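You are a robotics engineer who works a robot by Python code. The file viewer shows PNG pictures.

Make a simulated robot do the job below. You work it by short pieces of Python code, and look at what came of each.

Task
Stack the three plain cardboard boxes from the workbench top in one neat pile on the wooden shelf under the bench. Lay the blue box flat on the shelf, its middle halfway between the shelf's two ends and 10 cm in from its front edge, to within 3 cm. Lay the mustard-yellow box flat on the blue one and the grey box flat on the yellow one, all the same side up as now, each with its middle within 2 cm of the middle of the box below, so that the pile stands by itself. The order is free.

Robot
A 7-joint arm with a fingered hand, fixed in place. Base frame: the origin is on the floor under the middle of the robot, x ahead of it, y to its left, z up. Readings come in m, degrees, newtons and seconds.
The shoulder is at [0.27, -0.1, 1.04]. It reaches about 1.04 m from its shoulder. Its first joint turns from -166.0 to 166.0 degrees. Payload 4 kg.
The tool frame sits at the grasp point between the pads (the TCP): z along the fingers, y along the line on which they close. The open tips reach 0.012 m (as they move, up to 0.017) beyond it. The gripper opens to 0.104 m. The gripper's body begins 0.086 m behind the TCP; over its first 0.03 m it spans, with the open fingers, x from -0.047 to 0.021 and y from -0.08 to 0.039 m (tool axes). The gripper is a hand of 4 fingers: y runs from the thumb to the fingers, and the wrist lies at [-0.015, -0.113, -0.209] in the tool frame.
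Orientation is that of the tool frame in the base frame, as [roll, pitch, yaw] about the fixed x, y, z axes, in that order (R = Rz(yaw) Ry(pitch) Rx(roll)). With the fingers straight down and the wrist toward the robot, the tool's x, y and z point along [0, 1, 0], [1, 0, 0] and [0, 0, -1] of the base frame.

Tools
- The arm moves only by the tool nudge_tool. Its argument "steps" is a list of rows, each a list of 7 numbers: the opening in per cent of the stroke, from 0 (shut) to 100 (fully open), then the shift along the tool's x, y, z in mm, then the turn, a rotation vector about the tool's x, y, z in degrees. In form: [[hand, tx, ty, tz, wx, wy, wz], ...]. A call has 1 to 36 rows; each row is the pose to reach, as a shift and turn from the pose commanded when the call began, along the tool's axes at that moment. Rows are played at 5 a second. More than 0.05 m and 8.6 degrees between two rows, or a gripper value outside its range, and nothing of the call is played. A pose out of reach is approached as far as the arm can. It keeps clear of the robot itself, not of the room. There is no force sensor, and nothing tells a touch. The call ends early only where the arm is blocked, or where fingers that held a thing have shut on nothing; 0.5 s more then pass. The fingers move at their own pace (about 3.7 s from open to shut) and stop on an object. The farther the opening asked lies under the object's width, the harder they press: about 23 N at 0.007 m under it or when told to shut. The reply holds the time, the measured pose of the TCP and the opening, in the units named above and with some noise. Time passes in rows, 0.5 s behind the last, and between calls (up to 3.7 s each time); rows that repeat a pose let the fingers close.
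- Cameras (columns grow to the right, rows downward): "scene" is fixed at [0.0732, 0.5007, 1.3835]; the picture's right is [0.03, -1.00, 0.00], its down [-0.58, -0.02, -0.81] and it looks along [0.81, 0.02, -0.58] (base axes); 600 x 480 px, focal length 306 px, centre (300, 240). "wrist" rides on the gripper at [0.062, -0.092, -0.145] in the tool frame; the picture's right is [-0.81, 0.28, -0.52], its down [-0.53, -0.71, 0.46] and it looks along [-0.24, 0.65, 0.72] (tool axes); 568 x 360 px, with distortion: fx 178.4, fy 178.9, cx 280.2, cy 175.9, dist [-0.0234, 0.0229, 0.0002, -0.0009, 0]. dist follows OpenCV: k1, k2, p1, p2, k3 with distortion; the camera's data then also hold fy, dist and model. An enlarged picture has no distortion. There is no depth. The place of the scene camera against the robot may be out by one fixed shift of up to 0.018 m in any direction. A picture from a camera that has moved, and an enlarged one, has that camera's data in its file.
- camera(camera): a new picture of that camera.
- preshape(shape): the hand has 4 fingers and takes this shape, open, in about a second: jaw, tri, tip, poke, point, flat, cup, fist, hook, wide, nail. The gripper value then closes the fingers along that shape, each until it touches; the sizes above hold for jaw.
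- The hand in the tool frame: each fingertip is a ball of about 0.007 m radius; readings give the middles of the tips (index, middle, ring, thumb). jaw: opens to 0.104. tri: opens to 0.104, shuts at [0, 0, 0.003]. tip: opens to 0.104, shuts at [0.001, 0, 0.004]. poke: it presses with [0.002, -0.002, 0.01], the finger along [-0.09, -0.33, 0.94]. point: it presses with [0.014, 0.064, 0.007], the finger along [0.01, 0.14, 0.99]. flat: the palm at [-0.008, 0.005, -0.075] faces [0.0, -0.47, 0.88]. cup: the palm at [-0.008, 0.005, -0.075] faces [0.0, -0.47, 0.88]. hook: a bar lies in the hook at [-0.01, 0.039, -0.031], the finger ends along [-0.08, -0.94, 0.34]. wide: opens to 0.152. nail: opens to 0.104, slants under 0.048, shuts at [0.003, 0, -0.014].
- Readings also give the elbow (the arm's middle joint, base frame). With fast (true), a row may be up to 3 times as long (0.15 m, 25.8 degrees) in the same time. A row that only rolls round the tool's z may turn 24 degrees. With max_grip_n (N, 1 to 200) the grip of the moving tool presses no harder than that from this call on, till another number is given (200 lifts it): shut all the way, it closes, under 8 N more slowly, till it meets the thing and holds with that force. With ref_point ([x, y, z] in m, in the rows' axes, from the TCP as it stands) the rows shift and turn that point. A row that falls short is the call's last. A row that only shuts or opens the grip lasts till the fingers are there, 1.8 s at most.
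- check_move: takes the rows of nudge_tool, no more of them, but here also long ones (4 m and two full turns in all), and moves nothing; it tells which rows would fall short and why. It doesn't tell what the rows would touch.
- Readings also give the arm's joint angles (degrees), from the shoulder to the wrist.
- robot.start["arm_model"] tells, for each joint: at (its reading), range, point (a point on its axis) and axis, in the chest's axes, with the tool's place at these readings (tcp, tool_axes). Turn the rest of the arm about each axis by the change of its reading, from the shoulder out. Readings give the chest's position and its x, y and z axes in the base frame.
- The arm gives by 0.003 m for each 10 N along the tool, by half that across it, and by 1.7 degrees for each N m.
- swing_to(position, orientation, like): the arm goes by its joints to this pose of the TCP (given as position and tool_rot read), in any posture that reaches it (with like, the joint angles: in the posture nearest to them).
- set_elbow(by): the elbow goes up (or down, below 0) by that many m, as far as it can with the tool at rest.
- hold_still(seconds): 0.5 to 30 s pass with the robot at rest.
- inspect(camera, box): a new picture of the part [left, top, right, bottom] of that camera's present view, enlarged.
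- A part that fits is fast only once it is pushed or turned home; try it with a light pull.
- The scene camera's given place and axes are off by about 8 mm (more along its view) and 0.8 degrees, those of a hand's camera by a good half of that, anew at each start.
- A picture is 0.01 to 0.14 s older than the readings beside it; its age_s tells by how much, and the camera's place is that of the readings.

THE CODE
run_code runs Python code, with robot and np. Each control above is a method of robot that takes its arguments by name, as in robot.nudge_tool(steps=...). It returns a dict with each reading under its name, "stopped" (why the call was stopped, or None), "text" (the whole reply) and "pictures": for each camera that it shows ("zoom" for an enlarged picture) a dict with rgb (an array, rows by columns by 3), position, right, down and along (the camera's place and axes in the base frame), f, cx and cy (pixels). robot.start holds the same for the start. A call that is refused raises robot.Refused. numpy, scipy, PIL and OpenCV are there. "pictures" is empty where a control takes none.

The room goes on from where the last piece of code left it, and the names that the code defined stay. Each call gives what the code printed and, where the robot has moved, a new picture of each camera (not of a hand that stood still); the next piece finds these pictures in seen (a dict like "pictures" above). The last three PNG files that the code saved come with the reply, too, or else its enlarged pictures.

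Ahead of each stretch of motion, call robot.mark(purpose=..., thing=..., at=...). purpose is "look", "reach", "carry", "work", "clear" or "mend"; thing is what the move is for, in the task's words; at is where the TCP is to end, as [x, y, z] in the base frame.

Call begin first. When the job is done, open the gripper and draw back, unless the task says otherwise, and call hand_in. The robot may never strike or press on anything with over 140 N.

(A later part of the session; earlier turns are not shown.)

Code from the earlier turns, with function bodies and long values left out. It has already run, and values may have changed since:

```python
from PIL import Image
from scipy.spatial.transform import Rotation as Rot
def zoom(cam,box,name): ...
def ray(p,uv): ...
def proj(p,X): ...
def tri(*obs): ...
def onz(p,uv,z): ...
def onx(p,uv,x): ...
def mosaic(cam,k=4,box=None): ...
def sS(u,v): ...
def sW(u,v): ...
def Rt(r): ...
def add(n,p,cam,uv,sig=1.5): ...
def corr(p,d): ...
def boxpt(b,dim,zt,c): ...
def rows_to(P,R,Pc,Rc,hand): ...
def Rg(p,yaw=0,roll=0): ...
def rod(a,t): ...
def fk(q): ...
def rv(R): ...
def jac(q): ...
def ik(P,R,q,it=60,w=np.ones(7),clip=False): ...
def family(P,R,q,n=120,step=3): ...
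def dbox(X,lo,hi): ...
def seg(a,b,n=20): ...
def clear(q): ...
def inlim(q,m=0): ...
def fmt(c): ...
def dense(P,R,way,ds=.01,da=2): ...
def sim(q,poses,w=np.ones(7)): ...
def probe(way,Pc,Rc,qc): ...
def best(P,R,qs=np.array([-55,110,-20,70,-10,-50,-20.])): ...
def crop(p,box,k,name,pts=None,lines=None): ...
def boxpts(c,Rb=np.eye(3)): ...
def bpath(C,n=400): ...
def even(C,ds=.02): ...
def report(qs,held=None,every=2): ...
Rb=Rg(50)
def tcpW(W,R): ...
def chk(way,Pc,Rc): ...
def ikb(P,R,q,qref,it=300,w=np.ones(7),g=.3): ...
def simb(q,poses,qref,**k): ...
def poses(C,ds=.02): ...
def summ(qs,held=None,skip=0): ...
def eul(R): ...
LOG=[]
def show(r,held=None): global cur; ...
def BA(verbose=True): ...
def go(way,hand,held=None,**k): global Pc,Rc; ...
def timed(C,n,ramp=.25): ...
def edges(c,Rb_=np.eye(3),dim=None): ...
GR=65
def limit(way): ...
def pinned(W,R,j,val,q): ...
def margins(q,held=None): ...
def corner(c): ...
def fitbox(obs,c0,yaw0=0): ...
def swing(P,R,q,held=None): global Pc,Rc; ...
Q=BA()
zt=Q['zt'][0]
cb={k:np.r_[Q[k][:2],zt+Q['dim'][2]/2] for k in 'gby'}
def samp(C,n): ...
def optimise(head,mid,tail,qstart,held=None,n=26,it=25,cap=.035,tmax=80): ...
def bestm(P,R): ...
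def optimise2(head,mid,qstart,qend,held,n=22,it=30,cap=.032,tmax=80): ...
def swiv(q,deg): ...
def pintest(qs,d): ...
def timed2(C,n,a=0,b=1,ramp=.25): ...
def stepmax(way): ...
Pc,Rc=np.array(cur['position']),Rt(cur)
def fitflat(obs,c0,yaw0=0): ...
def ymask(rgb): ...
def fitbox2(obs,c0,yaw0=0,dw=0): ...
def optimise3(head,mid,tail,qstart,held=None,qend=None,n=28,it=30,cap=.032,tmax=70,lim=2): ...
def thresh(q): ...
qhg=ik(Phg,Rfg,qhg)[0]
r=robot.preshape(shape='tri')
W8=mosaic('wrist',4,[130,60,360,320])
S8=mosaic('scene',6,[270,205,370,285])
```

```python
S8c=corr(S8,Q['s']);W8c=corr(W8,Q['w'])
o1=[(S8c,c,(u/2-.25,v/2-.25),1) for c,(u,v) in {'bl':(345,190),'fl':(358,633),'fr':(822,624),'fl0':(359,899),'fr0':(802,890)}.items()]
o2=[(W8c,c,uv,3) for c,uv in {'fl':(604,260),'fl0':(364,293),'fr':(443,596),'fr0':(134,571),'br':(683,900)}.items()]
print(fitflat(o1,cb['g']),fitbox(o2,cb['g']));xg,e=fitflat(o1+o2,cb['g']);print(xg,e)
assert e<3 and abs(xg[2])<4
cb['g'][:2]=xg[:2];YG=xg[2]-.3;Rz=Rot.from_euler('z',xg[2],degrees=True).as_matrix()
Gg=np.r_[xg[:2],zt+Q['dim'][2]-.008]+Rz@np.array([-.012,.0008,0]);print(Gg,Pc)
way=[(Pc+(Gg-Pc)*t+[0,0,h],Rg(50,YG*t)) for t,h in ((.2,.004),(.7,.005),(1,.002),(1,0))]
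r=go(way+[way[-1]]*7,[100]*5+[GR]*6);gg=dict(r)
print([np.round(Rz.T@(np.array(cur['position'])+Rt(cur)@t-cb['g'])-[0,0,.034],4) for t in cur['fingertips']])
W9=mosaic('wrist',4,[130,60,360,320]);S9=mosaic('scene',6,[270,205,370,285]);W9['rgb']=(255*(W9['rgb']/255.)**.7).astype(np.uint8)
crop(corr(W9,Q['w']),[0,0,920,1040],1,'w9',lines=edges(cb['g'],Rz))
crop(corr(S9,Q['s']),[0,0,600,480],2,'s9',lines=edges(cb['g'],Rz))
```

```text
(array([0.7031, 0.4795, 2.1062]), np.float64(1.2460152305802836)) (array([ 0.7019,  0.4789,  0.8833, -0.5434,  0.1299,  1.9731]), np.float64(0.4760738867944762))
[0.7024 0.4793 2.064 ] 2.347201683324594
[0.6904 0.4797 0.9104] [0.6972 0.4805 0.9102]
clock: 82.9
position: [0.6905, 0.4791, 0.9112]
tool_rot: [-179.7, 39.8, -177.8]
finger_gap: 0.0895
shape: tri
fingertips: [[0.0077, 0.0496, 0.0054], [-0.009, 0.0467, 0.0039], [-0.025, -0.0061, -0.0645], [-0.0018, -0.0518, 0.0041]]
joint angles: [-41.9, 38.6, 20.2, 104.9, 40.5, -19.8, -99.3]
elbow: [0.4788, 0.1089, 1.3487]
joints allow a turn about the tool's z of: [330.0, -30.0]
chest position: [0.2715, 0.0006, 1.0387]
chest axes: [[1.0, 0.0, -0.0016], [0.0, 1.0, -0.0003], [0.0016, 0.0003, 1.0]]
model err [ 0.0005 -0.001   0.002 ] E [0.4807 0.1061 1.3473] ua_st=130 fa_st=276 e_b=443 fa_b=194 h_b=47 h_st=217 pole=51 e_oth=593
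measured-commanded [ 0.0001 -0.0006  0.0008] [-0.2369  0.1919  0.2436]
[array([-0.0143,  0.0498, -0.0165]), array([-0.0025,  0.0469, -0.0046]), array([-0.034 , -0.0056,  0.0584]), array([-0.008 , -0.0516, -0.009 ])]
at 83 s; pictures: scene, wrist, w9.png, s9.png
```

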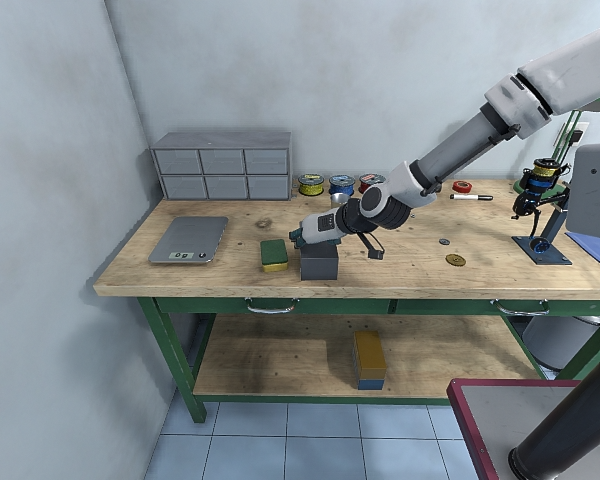

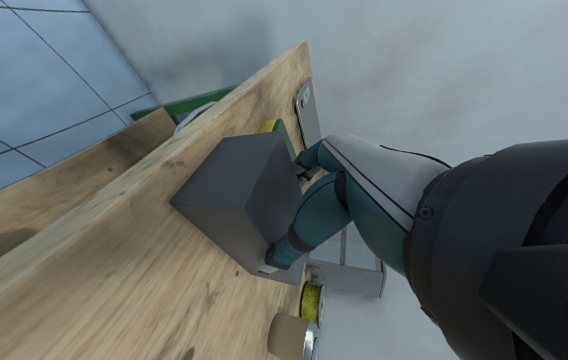

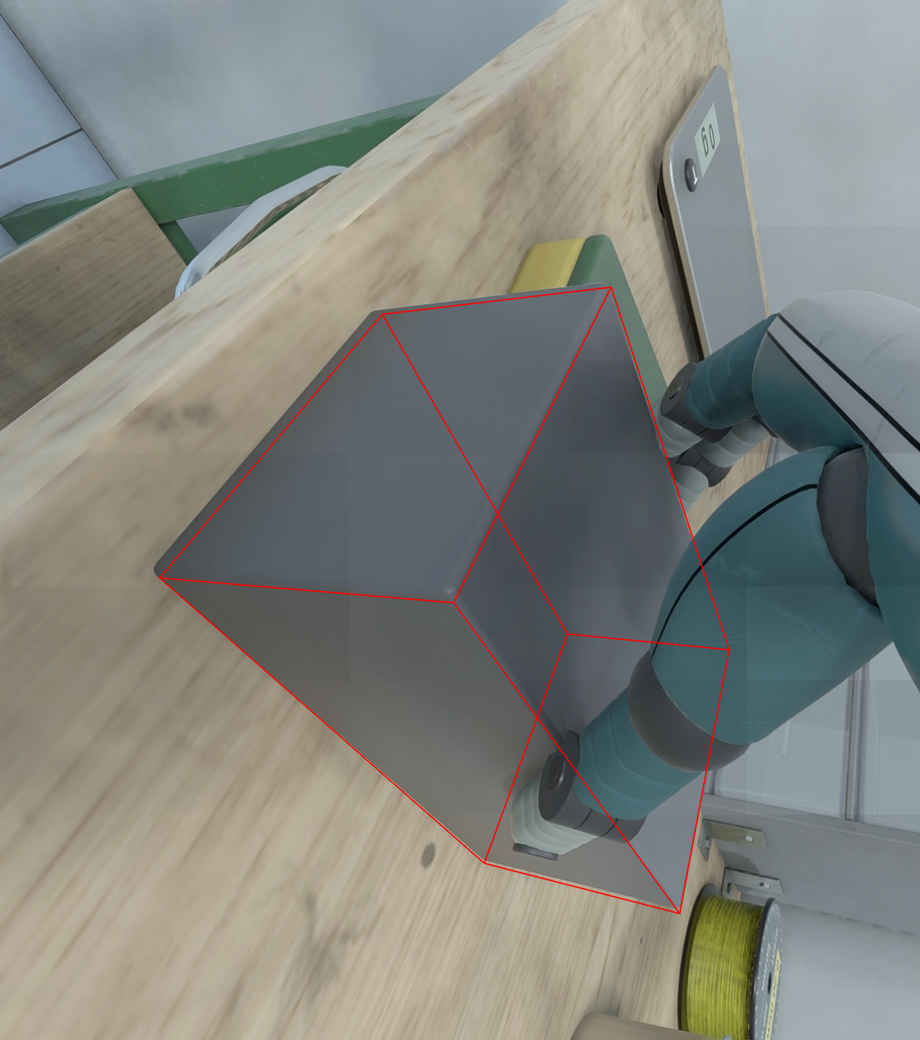

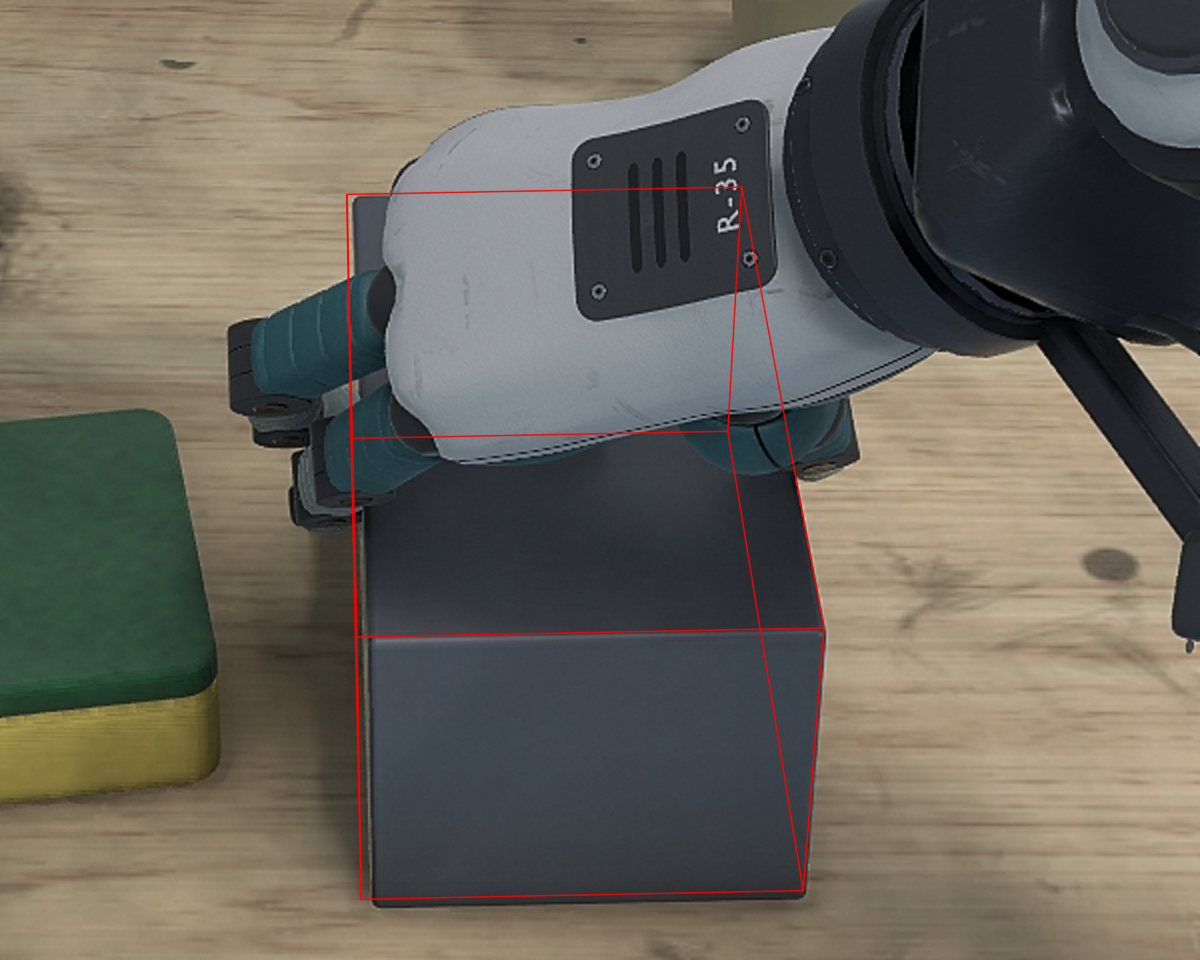

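```python
Pfg=np.array([.744,.2745,.442]);held_g=boxpts(np.array([.011,-.001,-.028]))@Rg(50)
robot.mark(purpose='carry',thing='grey box',at=list(map(float,Pfg)))
Pg=Pc.copy()
r=go([(Pg+d,Rc) for d in np.array([[0,0,.001],[0,0,.004],[0,0,.009],[0,0,.016],[-.002,-.001,.023],[-.004,-.002,.027]])],GR,held_g)
W9=mosaic('wrist',4,[130,60,360,320]);S9=mosaic('scene',6,[270,200,370,280]);W9['rgb']=(255*(W9['rgb']/255.)**.7).astype(np.uint8)
c9=cb['g']+np.array(cur['position'])-gg['position']+[-.001,-.001,0]
crop(corr(W9,Q['w']),[0,0,920,1040],1,'w9',lines=edges(c9,Rz))
crop(corr(S9,Q['s']),[0,0,600,480],2,'s9',lines=edges(c9,Rz))
```

```text
clock: 84.5
position: [0.6866, 0.4792, 0.9361]
tool_rot: [179.9, 39.9, -178.3]
finger_gap: 0.0895
shape: tri
fingertips: [[0.0086, 0.0494, 0.0046], [-0.009, 0.0467, 0.0039], [-0.0256, -0.0034, -0.0652], [-0.001, -0.0515, 0.0037]]
joint angles: [-44.1, 35.4, 17.5, 105.1, 43.9, -17.1, -100.6]
elbow: [0.4616, 0.0996, 1.3642]
joints allow a turn about the tool's z of: [340.0, -30.0]
chest position: [0.2716, 0.0008, 1.0387]
chest axes: [[1.0, 0.0, -0.0017], [0.0, 1.0, -0.0005], [0.0017, 0.0005, 1.0]]
model err [ 0.0002 -0.0024  0.0023] E [0.4615 0.1008 1.3629] ua_st=130 fa_st=292 e_b=463 fa_b=220 h_b=72 h_st=227 pole=45 box_b=26 box_st=298 others=14 e_oth=612
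measured-commanded [ 0.0002  0.0015 -0.0013] [0.0736 0.1023 0.0002]
at 85 s; pictures: scene, wrist, w9.png, s9.png
```

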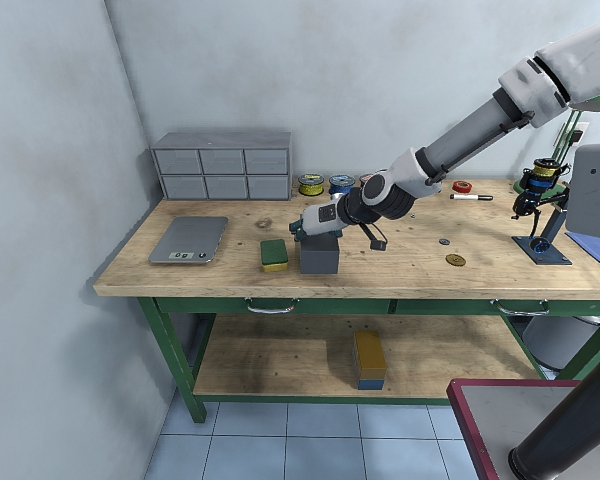

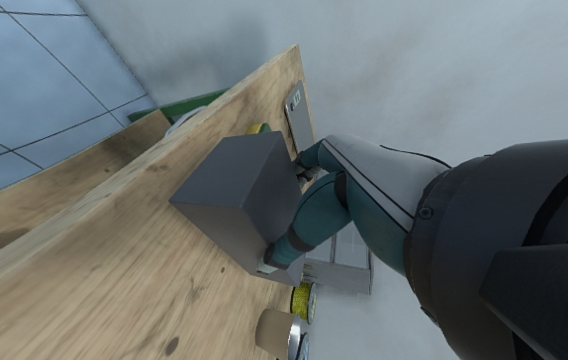

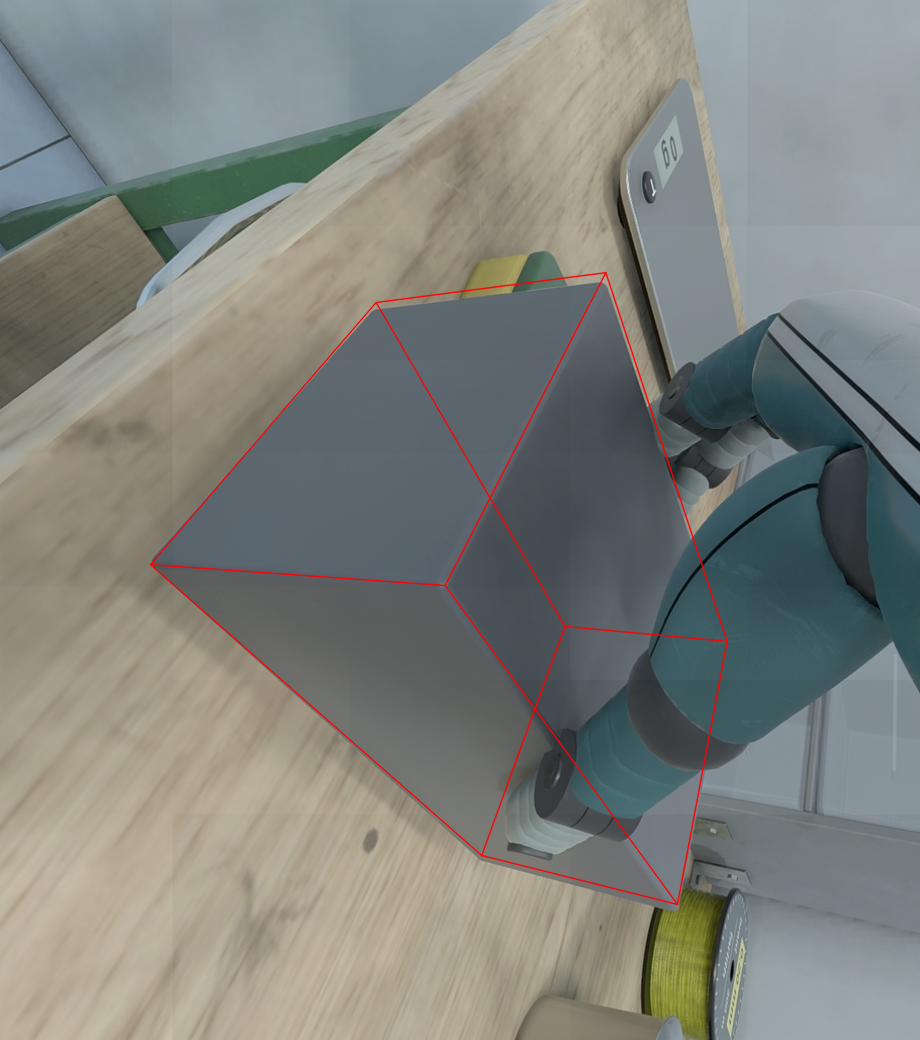

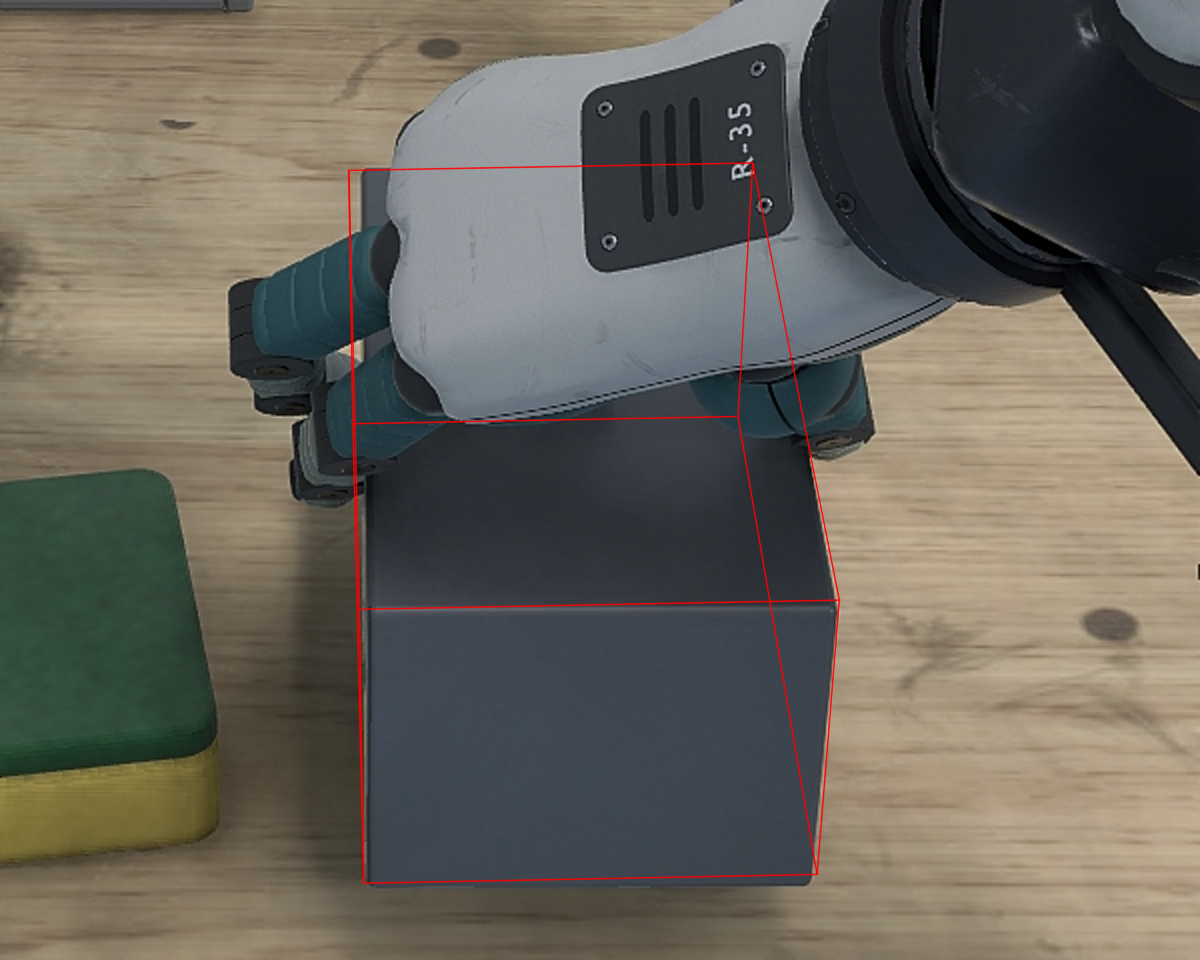

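```python
Wa=mosaic('wrist',4,[130,60,360,320])
r=robot.hold_still(seconds=1.0);show(r)
Wb=mosaic('wrist',4,[130,60,360,320])
Image.fromarray(np.clip(128+4*(Wb['rgb'].astype(int)-Wa['rgb']),0,255).astype(np.uint8)).save('diff.png')
Wbc=corr(Wb,Q['w'])
x,e=fitbox2([(Wbc,c,uv,3) for c,uv in {'fl':(605,280),'fl0':(374,309),'fr':(446,586),'fr0':(150,563),'br0':(483,859),'br':(677,910)}.items()],c9,2,-.003);print(x,e,Rz.T@(x[:3]-cur['position']))
qc=np.array(cur['joint angles'])
Rfg=Rg(49.5,1.2);Pfg=np.array([.743,.2745,.442]);Phg=Pfg+[-.012,0,.02]
F=family(Phg,Rfg,qhg,12,1);qhg=max(F,key=lambda q:min(margins(q)['fa_b'],margins(ik(Pfg,Rfg,q)[0])['fa_st']+.005));print(np.round(qhg),summ([qhg],held_g),summ([ik(Pfg,Rfg,qhg)[0]]),sep='\n')
head=[list(Pc)+[50,YG,0],list(Pc+[-.03,-.012,.015])+[50,YG+2,0]]
mid=[[.58,.43,.955,50,12,0],[.465,.45,.96,50,24,0],[.465,.48,.80,50,27,0],[.5,.48,.71,50,18,0],[.53,.46,.64,50,8,0]]
Cg=optimise3(head,mid,None,qc,held_g,qhg,n=24,tmax=60,cap=.03);Cg[2,2]=max(Cg[2,2],.952);print(np.round(Cg,3))
way=timed(Cg,23,.22);qs=sim(qc,way);print(stepmax(way),summ(qs[3:],held_g),qs[:,5].max());report([qs[-1]+(qhg-qs[-1])*t for t in np.linspace(0,1,11)],held_g,1)
print([round(float(np.degrees(np.arccos((fk(qs[-1]+(qhg-qs[-1])*t)[1]@Rb.T)[2,2].clip(-1,1)))),1) for t in np.linspace(0,1,11)])
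print(chk(way,Pc,Rc));pintest(qs,4)
```

```text
clock: 85.5
position: [0.6868, 0.4789, 0.9363]
tool_rot: [-179.9, 39.9, -178.2]
finger_gap: 0.09
shape: tri
fingertips: [[0.0086, 0.0494, 0.0046], [-0.009, 0.0467, 0.0039], [-0.0256, -0.0034, -0.0652], [-0.0018, -0.0525, 0.0047]]
joint angles: [-44.1, 35.4, 17.5, 105.1, 43.9, -17.0, -100.6]
elbow: [0.4608, 0.1032, 1.365]
chest position: [0.2715, 0.0008, 1.0387]
chest axes: [[1.0, 0.0, -0.0017], [0.0, 1.0, -0.0005], [0.0017, 0.0005, 1.0]]
model err [-0.0003 -0.0021  0.0018] E [0.4615 0.1008 1.3629] ua_st=130 fa_st=292 e_b=463 fa_b=220 h_b=72 h_st=227 pole=45 e_oth=612
[ 0.6977  0.4759  0.9103  0.2883 -0.0985  1.6582] 0.4965533836225404 [ 0.0107 -0.0034 -0.026 ]
[-73. 101. -36.  97.  -2. -64.  -9.]
ua_st=34 fa_st=25 e_b=130 fa_b=27 h_b=20 h_st=186 pole=57 box_b=216 box_st=291 others=19 e_oth=272
ua_st=24 fa_st=22 e_b=113 fa_b=27 h_b=31 h_st=198 pole=65 e_oth=270
margin 29.99999976082616 t 24.300400257110596
[[ 0.686  0.478  0.937 50.     1.764  0.   ]
 [ 0.656  0.466  0.952 50.     3.764  0.   ]
 [ 0.535  0.402  0.952 50.    11.218  0.   ]
 [ 0.463  0.429  0.943 50.    17.941  0.   ]
 [ 0.47   0.457  0.79  50.    15.685  0.   ]
 [ 0.477  0.458  0.779 50.    15.97   0.   ]
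 [ 0.529  0.45   0.703 50.    13.95   0.   ]]
(np.float64(0.026379365235967376), np.float64(2.206777556620904)) ua_st=130 fa_st=38 e_b=297 fa_b=120 h_b=83 h_st=28 pole=28 box_b=24 box_st=112 others=25 e_oth=433 -17.33611261401051
[0.529 0.45  0.703] [-44  61  28 120  14 -52 -86] E [0.538 0.182 1.213] ua_st=130 fa_st=40 e_b=297 fa_b=120 h_b=84 h_st=30 pole=63 box_b=27 box_st=160 others=146 e_oth=433
[0.547 0.429 0.655] [-47  65  22 117  12 -53 -78] E [0.535 0.201 1.185] ua_st=130 fa_st=44 e_b=271 fa_b=97 h_b=82 h_st=35 pole=66 box_b=28 box_st=156 others=198 e_oth=403
[0.566 0.405 0.611] [-50  69  15 115  11 -54 -70] E [0.529 0.218 1.155] ua_st=130 fa_st=54 e_b=245 fa_b=78 h_b=81 h_st=41 pole=72 box_b=71 box_st=154 others=173 e_oth=374
[0.586 0.38  0.572] [-52  73   9 113   9 -55 -63] E [0.52  0.234 1.126] ua_st=130 fa_st=72 e_b=220 fa_b=63 h_b=78 h_st=48 pole=79 box_b=110 box_st=157 others=126 e_oth=345
[0.606 0.354 0.539] [-55  77   2 111   8 -57 -55] E [0.51  0.248 1.097] ua_st=130 fa_st=88 e_b=197 fa_b=53 h_b=77 h_st=63 pole=88 box_b=142 box_st=168 others=93 e_oth=320
[0.628 0.33  0.512] [-58  81  -4 108   6 -58 -47] E [0.497 0.26  1.068] ua_st=130 fa_st=99 e_b=176 fa_b=46 h_b=76 h_st=81 pole=98 box_b=166 box_st=184 others=65 e_oth=301
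[0.65  0.309 0.491] [-61  85 -10 106   4 -59 -40] E [0.483 0.269 1.039] ua_st=130 fa_st=90 e_b=158 fa_b=40 h_b=68 h_st=100 pole=99 box_b=186 box_st=205 others=45 e_oth=288
[0.672 0.292 0.477] [-64  89 -17 104   3 -60 -32] E [0.467 0.277 1.011] ua_st=113 fa_st=84 e_b=143 fa_b=36 h_b=60 h_st=121 pole=89 box_b=201 box_st=228 others=32 e_oth=279
[0.694 0.28  0.467] [-67  93 -23 102   1 -61 -24] E [0.451 0.282 0.983] ua_st=91 fa_st=69 e_b=133 fa_b=38 h_b=49 h_st=143 pole=78 box_b=210 box_st=251 others=23 e_oth=273
[0.714 0.274 0.463] [-70  97 -30 100   0 -63 -17] E [0.433 0.285 0.956] ua_st=64 fa_st=49 e_b=128 fa_b=41 h_b=34 h_st=165 pole=68 box_b=215 box_st=273 others=19 e_oth=269
[0.731 0.274 0.462] [-73 101 -36  97  -2 -64  -9] E [0.416 0.285 0.93 ] ua_st=34 fa_st=25 e_b=130 fa_b=27 h_b=20 h_st=186 pole=57 box_b=216 box_st=291 others=19 e_oth=272
[0.0, 2.0, 3.2, 3.7, 3.6, 3.2, 2.5, 1.6, 0.9, 0.5, 0.5]
every row is in reach
4 slope -0.5 min [20 39] every row is in reach
at 86 s; pictures: scene, wrist, diff.png
```

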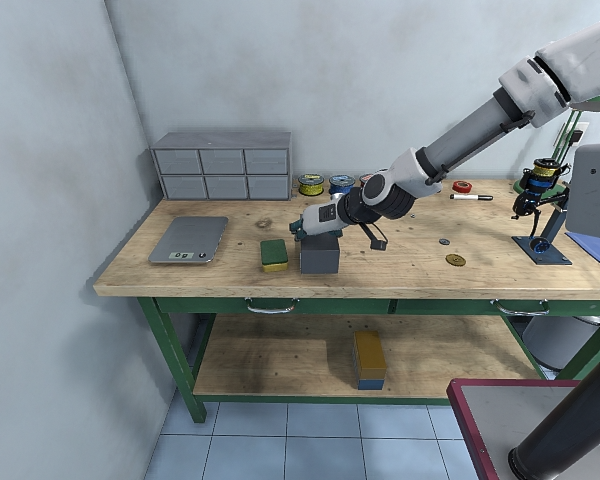

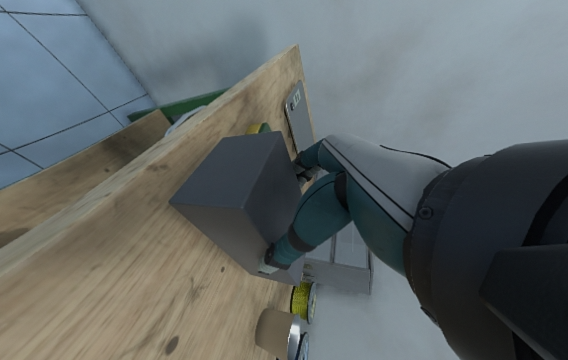

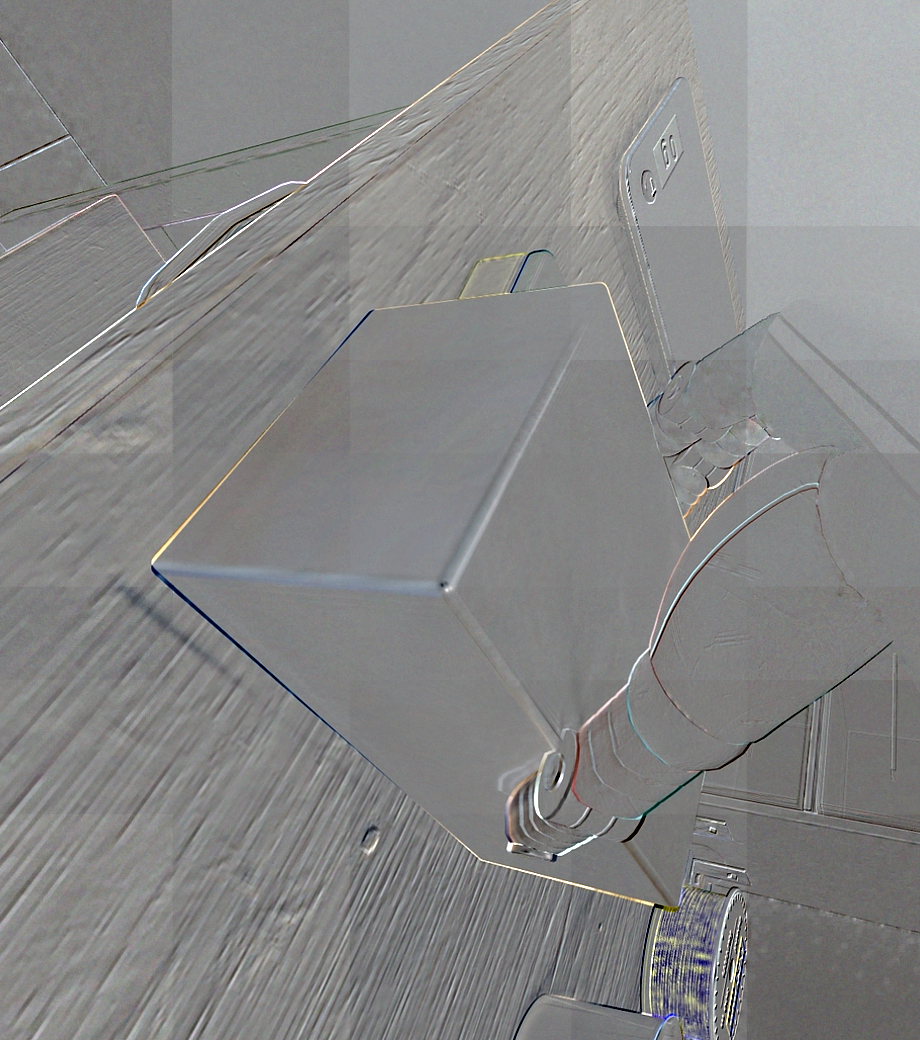

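```python
Wa=Wb
r=robot.hold_still(seconds=2.0);show(r)
Wb=mosaic('wrist',4,[130,60,360,320])
Image.fromarray(np.clip(128+4*(Wb['rgb'].astype(int)-Wa['rgb']),0,255).astype(np.uint8)).save('diff.png')
Image.fromarray((255*(Wb['rgb']/255.)**.7).astype(np.uint8)).save('wb.png')
```

```text
clock: 87.5
position: [0.6868, 0.4789, 0.9363]
tool_rot: [-179.9, 39.9, -178.2]
finger_gap: 0.0899
shape: tri
fingertips: [[0.0086, 0.0494, 0.0046], [-0.009, 0.0467, 0.0039], [-0.0256, -0.0034, -0.0652], [-0.0011, -0.0518, 0.0036]]
joint angles: [-44.1, 35.4, 17.5, 105.1, 43.9, -17.0, -100.6]
elbow: [0.4608, 0.1032, 1.365]
chest position: [0.2715, 0.0008, 1.0387]
chest axes: [[1.0, 0.0, -0.0017], [0.0, 1.0, -0.0005], [0.0017, 0.0005, 1.0]]
model err [-0.0003 -0.0021  0.0018] E [0.4615 0.1008 1.3629] ua_st=130 fa_st=292 e_b=463 fa_b=220 h_b=72 h_st=227 pole=45 e_oth=612
at 88 s; pictures: scene, wrist, diff.png, wb.png
```

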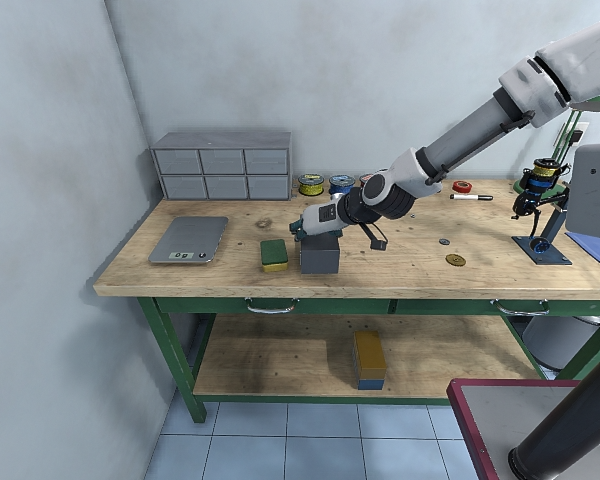

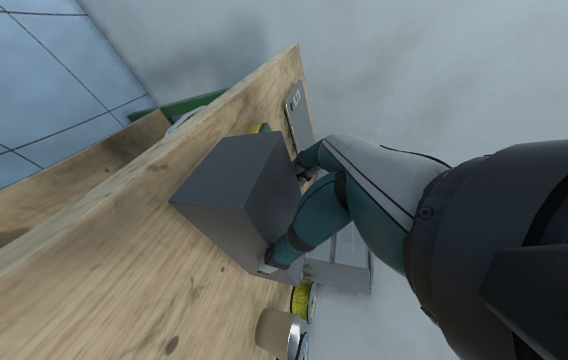

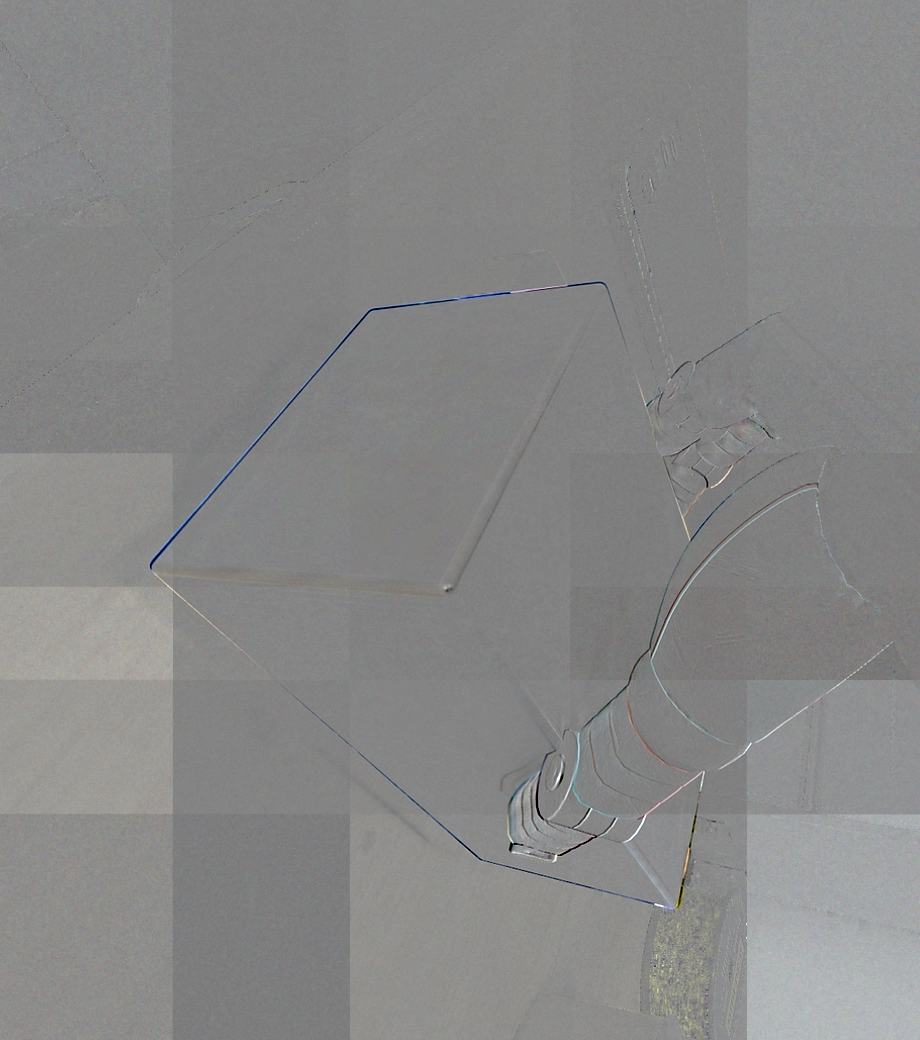

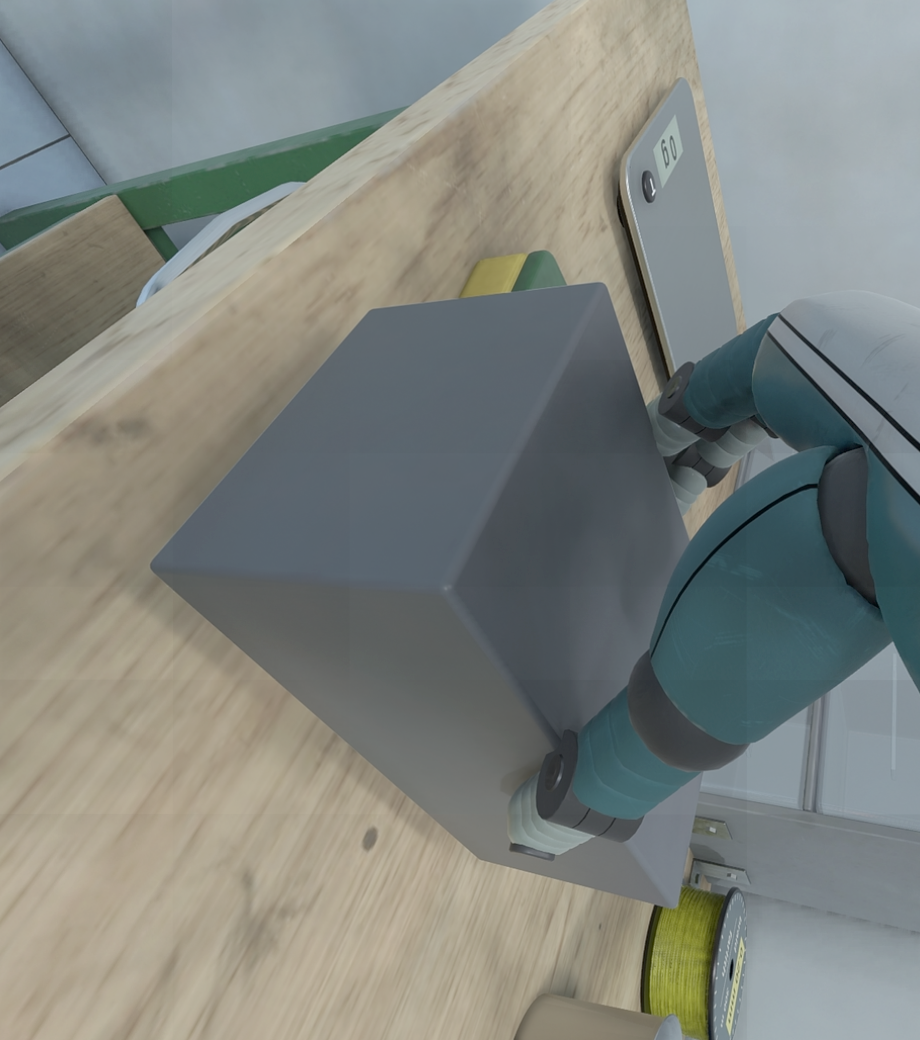

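```python
qc=np.array(cur['joint angles'])
Rfg=Rg(49,1.0);Pfg=np.array([.744,.275,.441]);Phg=Pfg+[-.013,0,.022]
F=family(Phg,Rfg,qhg,12,1);qhg=max(F,key=lambda q:min(margins(q)['fa_b'],margins(ik(Pfg,Rfg,q)[0])['fa_st']+.005))
Cg=np.array([list(Pc)+[50,YG,0],[.656,.466,.955,50,4,0],[.54,.42,.958,50,11,0],[.458,.44,.95,50,18,0],[.463,.462,.81,50,18,0],[.485,.462,.73,50,16,0],[.54,.435,.635,50,12,0]])
way=timed(Cg,24,.22);qs=sim(qc,way);sw=[qs[-1]+(qhg-qs[-1])*t for t in np.linspace(0,1,15)]
print(stepmax(way),summ(qs[4:],held_g),summ(sw,held_g),sep='\n');t=chk(way,Pc,Rc);print(t)
assert t.startswith('every') and min(min(margins(q,held_g).values()) for q in qs[4:])>.02 and min(min(margins(q,held_g).values()) for q in sw)>.015
r=go(way,GR,held_g);print('min-norm',np.round(qs[-1],1))
Wa=Wb;Wb=mosaic('wrist',4,[130,60,360,320]);Image.fromarray((255*(Wb['rgb']/255.)**.7).astype(np.uint8)).save('wb.png')
```

```text
(np.float64(0.02908274443897444), np.float64(2.2640256757247075))
ua_st=130 fa_st=23 e_b=234 fa_b=88 h_b=89 h_st=13 pole=24 box_b=33 box_st=121 others=31 e_oth=382
ua_st=36 fa_st=27 e_b=124 fa_b=28 h_b=21 h_st=28 pole=57 box_b=47 box_st=147 others=12 e_oth=269
every row is in reach
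Traceback (most recent call last):
  File "code63", line 8, in <module>
    assert t.startswith('every') and min(min(margins(q,held_g).values()) for q in qs[4:])>.02 and min(min(margins(q,held_g).values()) for q in sw)>.015
           ^^^^^^^^^^^^^^^^^^^^^^^^^^^^^^^^^^^^^^^^^^^^^^^^^^^^^^^^^^^^^^^^^^^^^^^^^^^^^^^^^^^^^^^^^^^^^^^^^^^^^^^^^^^^^^^^^^^^^^^^^^^^^^^^^^^^^^^^^^^^
AssertionError
at 88 s; pictures: scene, wrist
```

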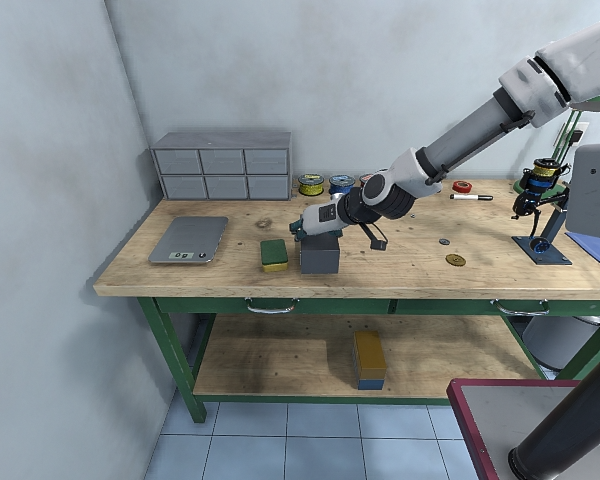

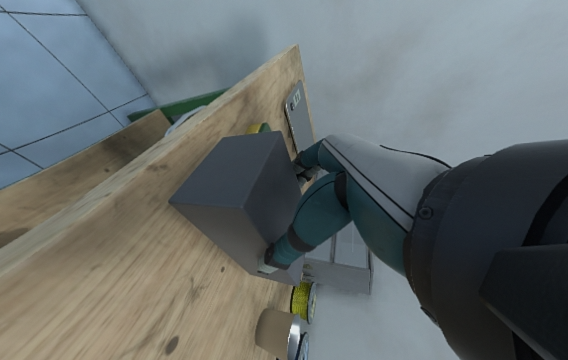

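```python
Phg=Pfg+[-.024,0,.031]
F=family(Phg,Rfg,qhg,12,1);qhg=max(F,key=lambda q:min(margins(ik(Pfg+[-.004,0,.012],Rfg,q)[0])['fa_b'],margins(ik(Pfg,Rfg,q)[0])['fa_st']+.002,margins(q)['fa_st']+.002))
Cg=np.array([list(Pc)+[50,YG,0],[.656,.466,.955,50,4,0],[.54,.415,.956,50,11,0],[.461,.44,.948,50,19,0],[.467,.468,.81,50,18,0],[.48,.47,.755,50,17,0],[.533,.452,.68,50,14,0]])
way=timed(Cg,23,.22);qs=sim(qc,way);sw=[qs[-1]+(qhg-qs[-1])*t for t in np.linspace(0,1,15)]
print(stepmax(way),summ(qs[4:],held_g),summ(sw,held_g),summ([ik(Pfg+d,Rfg,qhg)[0] for d in np.array([[-.004,0,.012],[0,0,0]])]),sep='\n');t=chk(way,Pc,Rc);print(t)
assert t.startswith('every') and min(min(margins(q,held_g).values()) for q in qs[4:])>.02 and min(min(margins(q,held_g).values()) for q in sw)>.018
r=go(way,GR,held_g);print('min-norm',np.round(qs[-1],1))
Wa=Wb;Wb=mosaic('wrist',4,[130,60,360,320]);Image.fromarray((255*(Wb['rgb']/255.)**.7).astype(np.uint8)).save('wb.png')
```

```text
(np.float64(0.027801386686832345), np.float64(2.5636023678336333))
ua_st=130 fa_st=36 e_b=274 fa_b=108 h_b=88 h_st=27 pole=29 box_b=23 box_st=122 others=32 e_oth=415
ua_st=41 fa_st=25 e_b=138 fa_b=33 h_b=23 h_st=33 pole=51 box_b=23 box_st=150 others=25 e_oth=272
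ua_st=26 fa_st=24 e_b=112 fa_b=26 h_b=24 h_st=194 pole=63 e_oth=270
every row is in reach
clock: 92.5
position: [0.5326, 0.4521, 0.6804]
tool_rot: [-179.7, 40.1, -165.5]
finger_gap: 0.0919
shape: tri
fingertips: [[0.0086, 0.0494, 0.0046], [-0.0091, 0.0472, 0.0053], [-0.0256, -0.0034, -0.0652], [-0.0012, -0.0538, 0.0021]]
joint angles: [-44.0, 63.9, 27.0, 117.8, 11.8, -52.3, -85.2]
elbow: [0.5433, 0.1887, 1.1951]
joints allow a turn about the tool's z of: [340.0, -80.0]
chest position: [0.2715, 0.0009, 1.0387]
chest axes: [[1.0, 0.0, -0.0017], [0.0, 1.0, -0.0006], [0.0017, 0.0006, 1.0]]
model err [ 0.0011 -0.001   0.0011] E [0.5438 0.188  1.1939] ua_st=130 fa_st=43 e_b=277 fa_b=108 h_b=87 h_st=34 pole=69 box_b=22 box_st=164 others=166 e_oth=417
measured-commanded [-0.0004  0.0001  0.0004] [-0.198  -0.1535  0.307 ]
min-norm [-43.7  64.3  27.5 117.6  12.  -52.5 -85.6]
at 93 s; pictures: scene, wrist, wb.png
```

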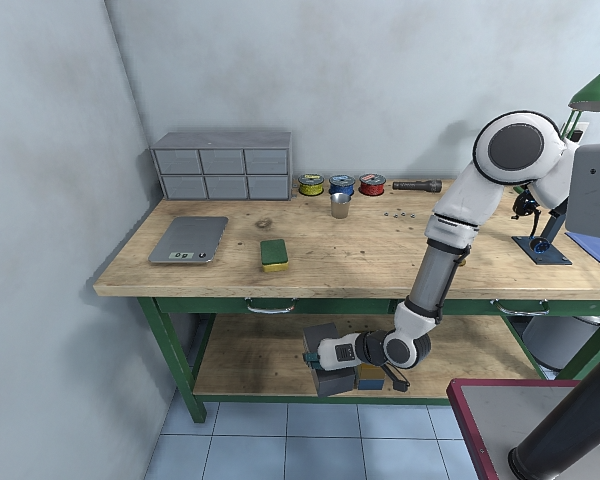

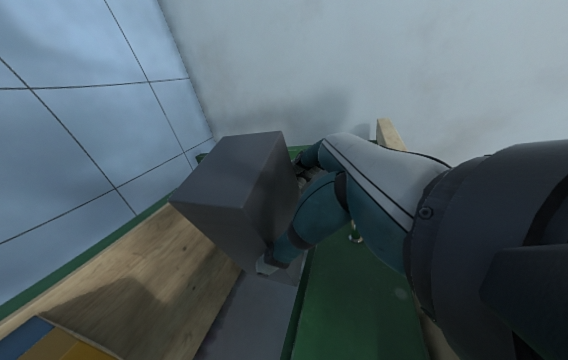

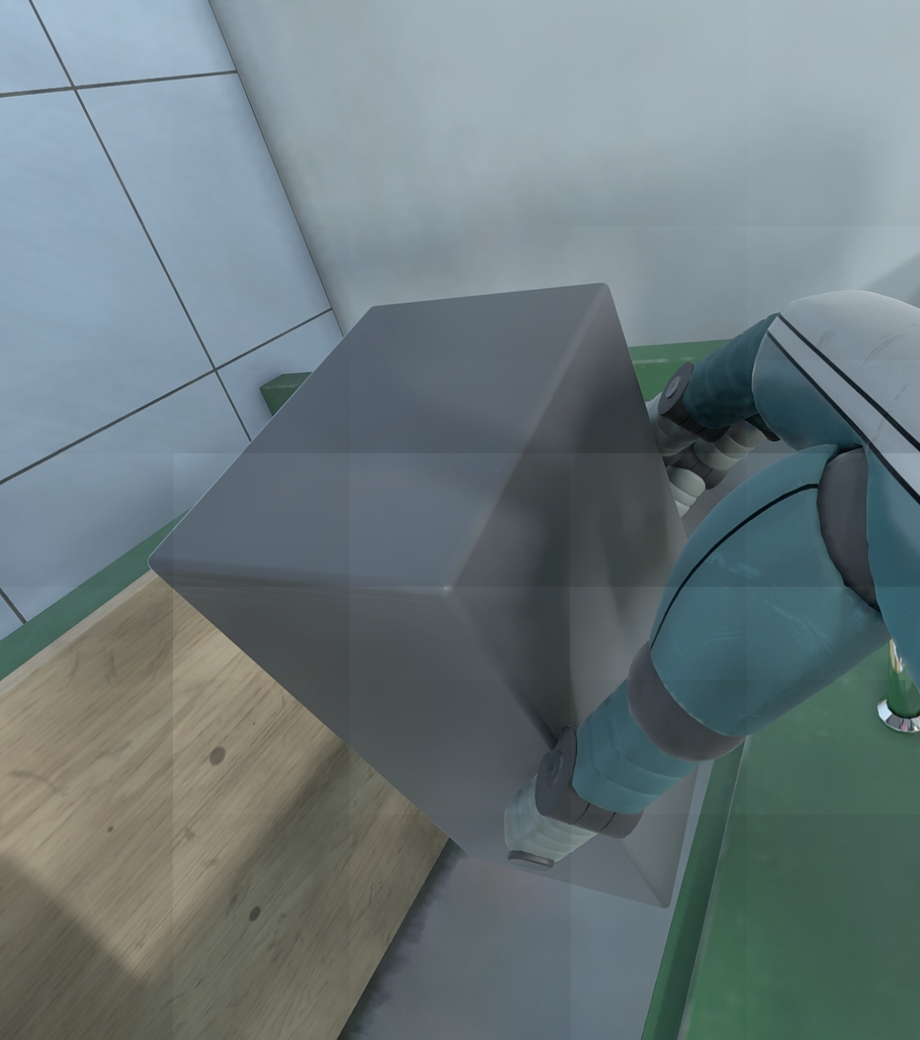

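```python
q_=np.array(cur['joint angles']);Rfg=Rg(48.3,1.0);qhg=ik(Phg,Rfg,qhg)[0]
sw=[q_+(qhg-q_)*t for t in np.linspace(0,1,15)];print(summ(sw,held_g))
assert min(min(margins(q,held_g).values()) for q in sw)>.018
swing(Phg,Rfg,qhg,held_g)
W13=mosaic('wrist',4,[70,80,340,320]);W13['rgb']=(255*(W13['rgb']/255.)**.65).astype(np.uint8)
crop(corr(W13,Q['w']),[0,0,1080,960],1,'w13')
```

```text
ua_st=38 fa_st=22 e_b=138 fa_b=36 h_b=26 h_st=34 pole=49 box_b=22 box_st=150 others=25 e_oth=272
clock: 94.7
position: [0.7194, 0.2763, 0.4723]
tool_rot: [-179.9, 41.7, -178.9]
finger_gap: 0.0918
shape: tri
fingertips: [[0.0086, 0.0494, 0.0046], [-0.0092, 0.0459, 0.0044], [-0.0256, -0.0034, -0.0652], [-0.0012, -0.0538, 0.0021]]
joint angles: [-72.5, 97.9, -33.4, 100.2, -0.5, -64.7, -13.5]
elbow: [0.4174, 0.2881, 0.9506]
chest position: [0.2715, 0.0009, 1.0387]
chest axes: [[1.0, 0.0, -0.0016], [0.0, 1.0, -0.0006], [0.0016, 0.0006, 1.0]]
model err [ 0.0008 -0.0009  0.0015] E [0.4172 0.2892 0.9481] ua_st=50 fa_st=35 e_b=137 fa_b=34 h_b=25 h_st=172 pole=57 box_b=202 box_st=280 others=31 e_oth=272
measured-commanded [-0.0006  0.0013  0.0003] joint diff 2.62
at 95 s; pictures: scene, wrist, w13.png
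```

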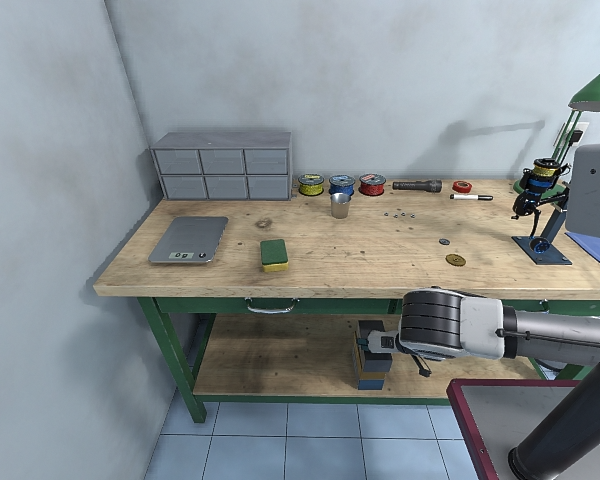

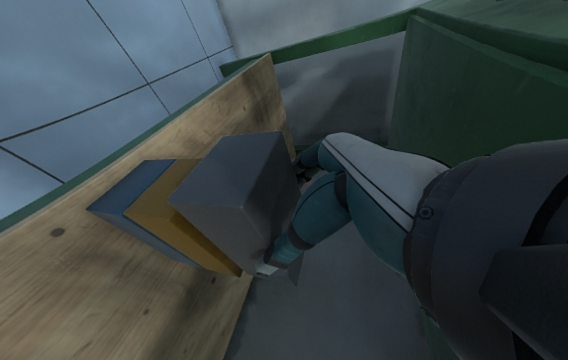

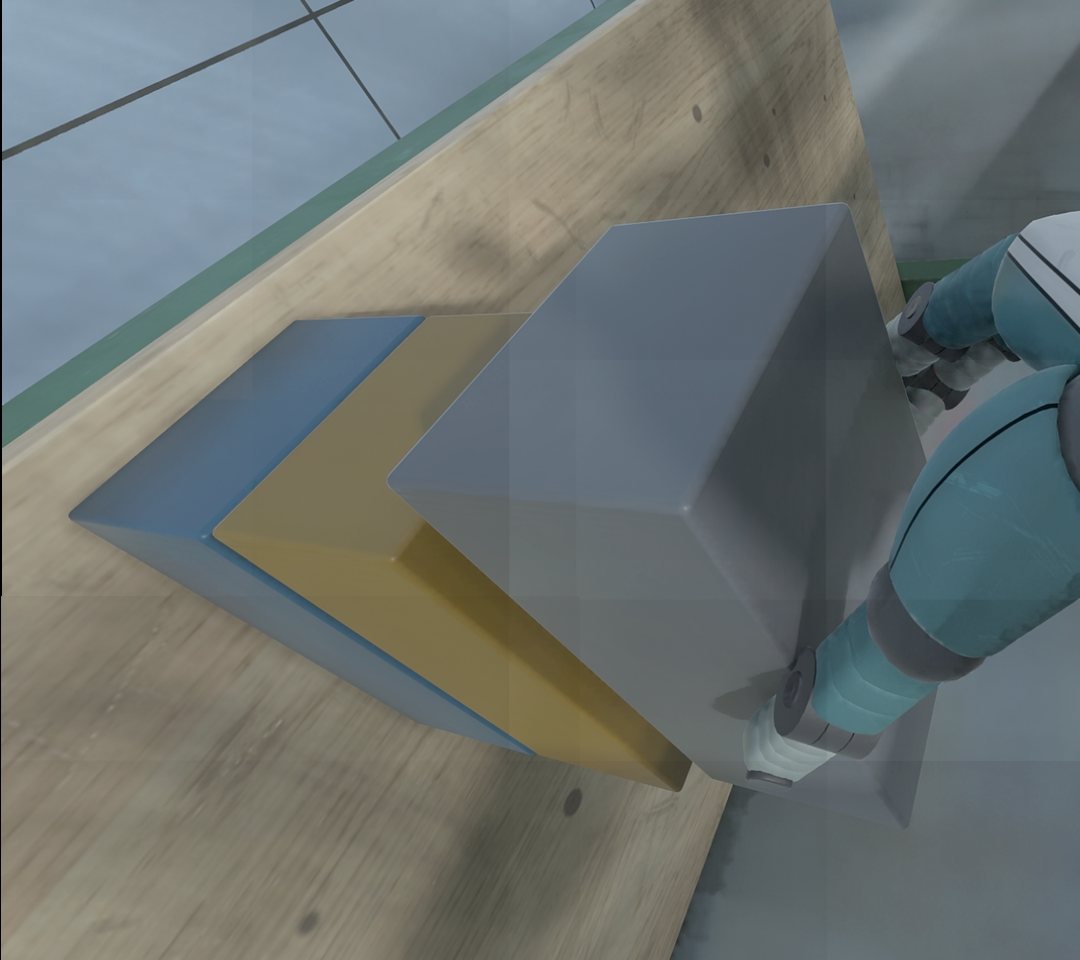

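```python
Wc_=corr(W13,Q['w'])
xY,e1=fitbox2([(Wc_,c,uv,3) for c,uv in {'fl0':(428,316),'fr0':(209,533),'fr':(393,559),'br0':(536,755),'br':(680,792)}.items()],cb['Y'],1,-.001)
xb,e0=fitbox2([(Wc_,c,uv,3) for c,uv in {'fl0':(294,320),'fl':(426,315),'fr0':(66,516),'fr':(206,537),'br0':(416,722),'br':(534,756)}.items()],cb['B'],1)
xG,e2=fitbox2([(Wc_,c,uv,3) for c,uv in {'fl':(847,200),'fl0':(612,225),'fr0':(384,481),'fr':(686,510),'br0':(707,776),'br':(908,831)}.items()],np.array(cur['position'])+[.011,0,-.026],1,-.003)
print(xb,e0);print(xY,e1);print(xG,e2);dl=xY-xG+[0,0,Q['dim'][2],0,0,0];print(dl)
assert max(e1,e2)<2.5 and np.abs(dl[:3]-[.025,0,-.031]).max()<.005 and np.abs(dl[3:]).max()<2.5
qc=np.array(cur['joint angles']);dp=float(np.clip((xb[4]+xY[4])/2-xG[4],-1,.3));dy=float(np.clip((xb[5]+xY[5])/2-xG[5],-1.5,1.5))
Pe=Pc+dl[:3]+[-.0005,0,-.0007]
way=timed([list(Pc)+[48.3,1],list(Pe+[-.002,0,.017])+[48.3+dp,1+dy],list(Pe)+[48.3+dp,1+dy]],7,.45)
qs=sim(qc,way);t=chk(way,Pc,Rc);print(summ(qs),t)
assert t.startswith('every') and min(min(margins(q).values()) for q in qs)>.015
r=go(way,GR);print('min-norm',np.round(qs[-1],1))
W14=mosaic('wrist',4,[70,80,340,320]);W14['rgb']=(255*(W14['rgb']/255.)**.65).astype(np.uint8)
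crop(corr(W14,Q['w']),[0,0,1080,960],1,'w14')
```

```text
[ 0.7555  0.2711  0.2807 -0.9975  0.671   1.5825] 0.6521299373489834
[ 0.7559  0.2721  0.3502 -1.0834  0.4322  1.1441] 0.3381877039647634
[ 0.7281  0.2726  0.4434  0.3255 -0.3707  0.8653] 0.9010579413573699
[ 0.0278 -0.0006 -0.0253 -1.4089  0.8029  0.2788]
Traceback (most recent call last):
  File "code66", line 7, in <module>
    assert max(e1,e2)<2.5 and np.abs(dl[:3]-[.025,0,-.031]).max()<.005 and np.abs(dl[3:]).max()<2.5
           ^^^^^^^^^^^^^^^^^^^^^^^^^^^^^^^^^^^^^^^^^^^^^^^^^^^^^^^^^^^^^^^^^^^^^^^^^^^^^^^^^^^^^^^^
AssertionError
at 95 s; pictures: none, as the robot has not moved
```

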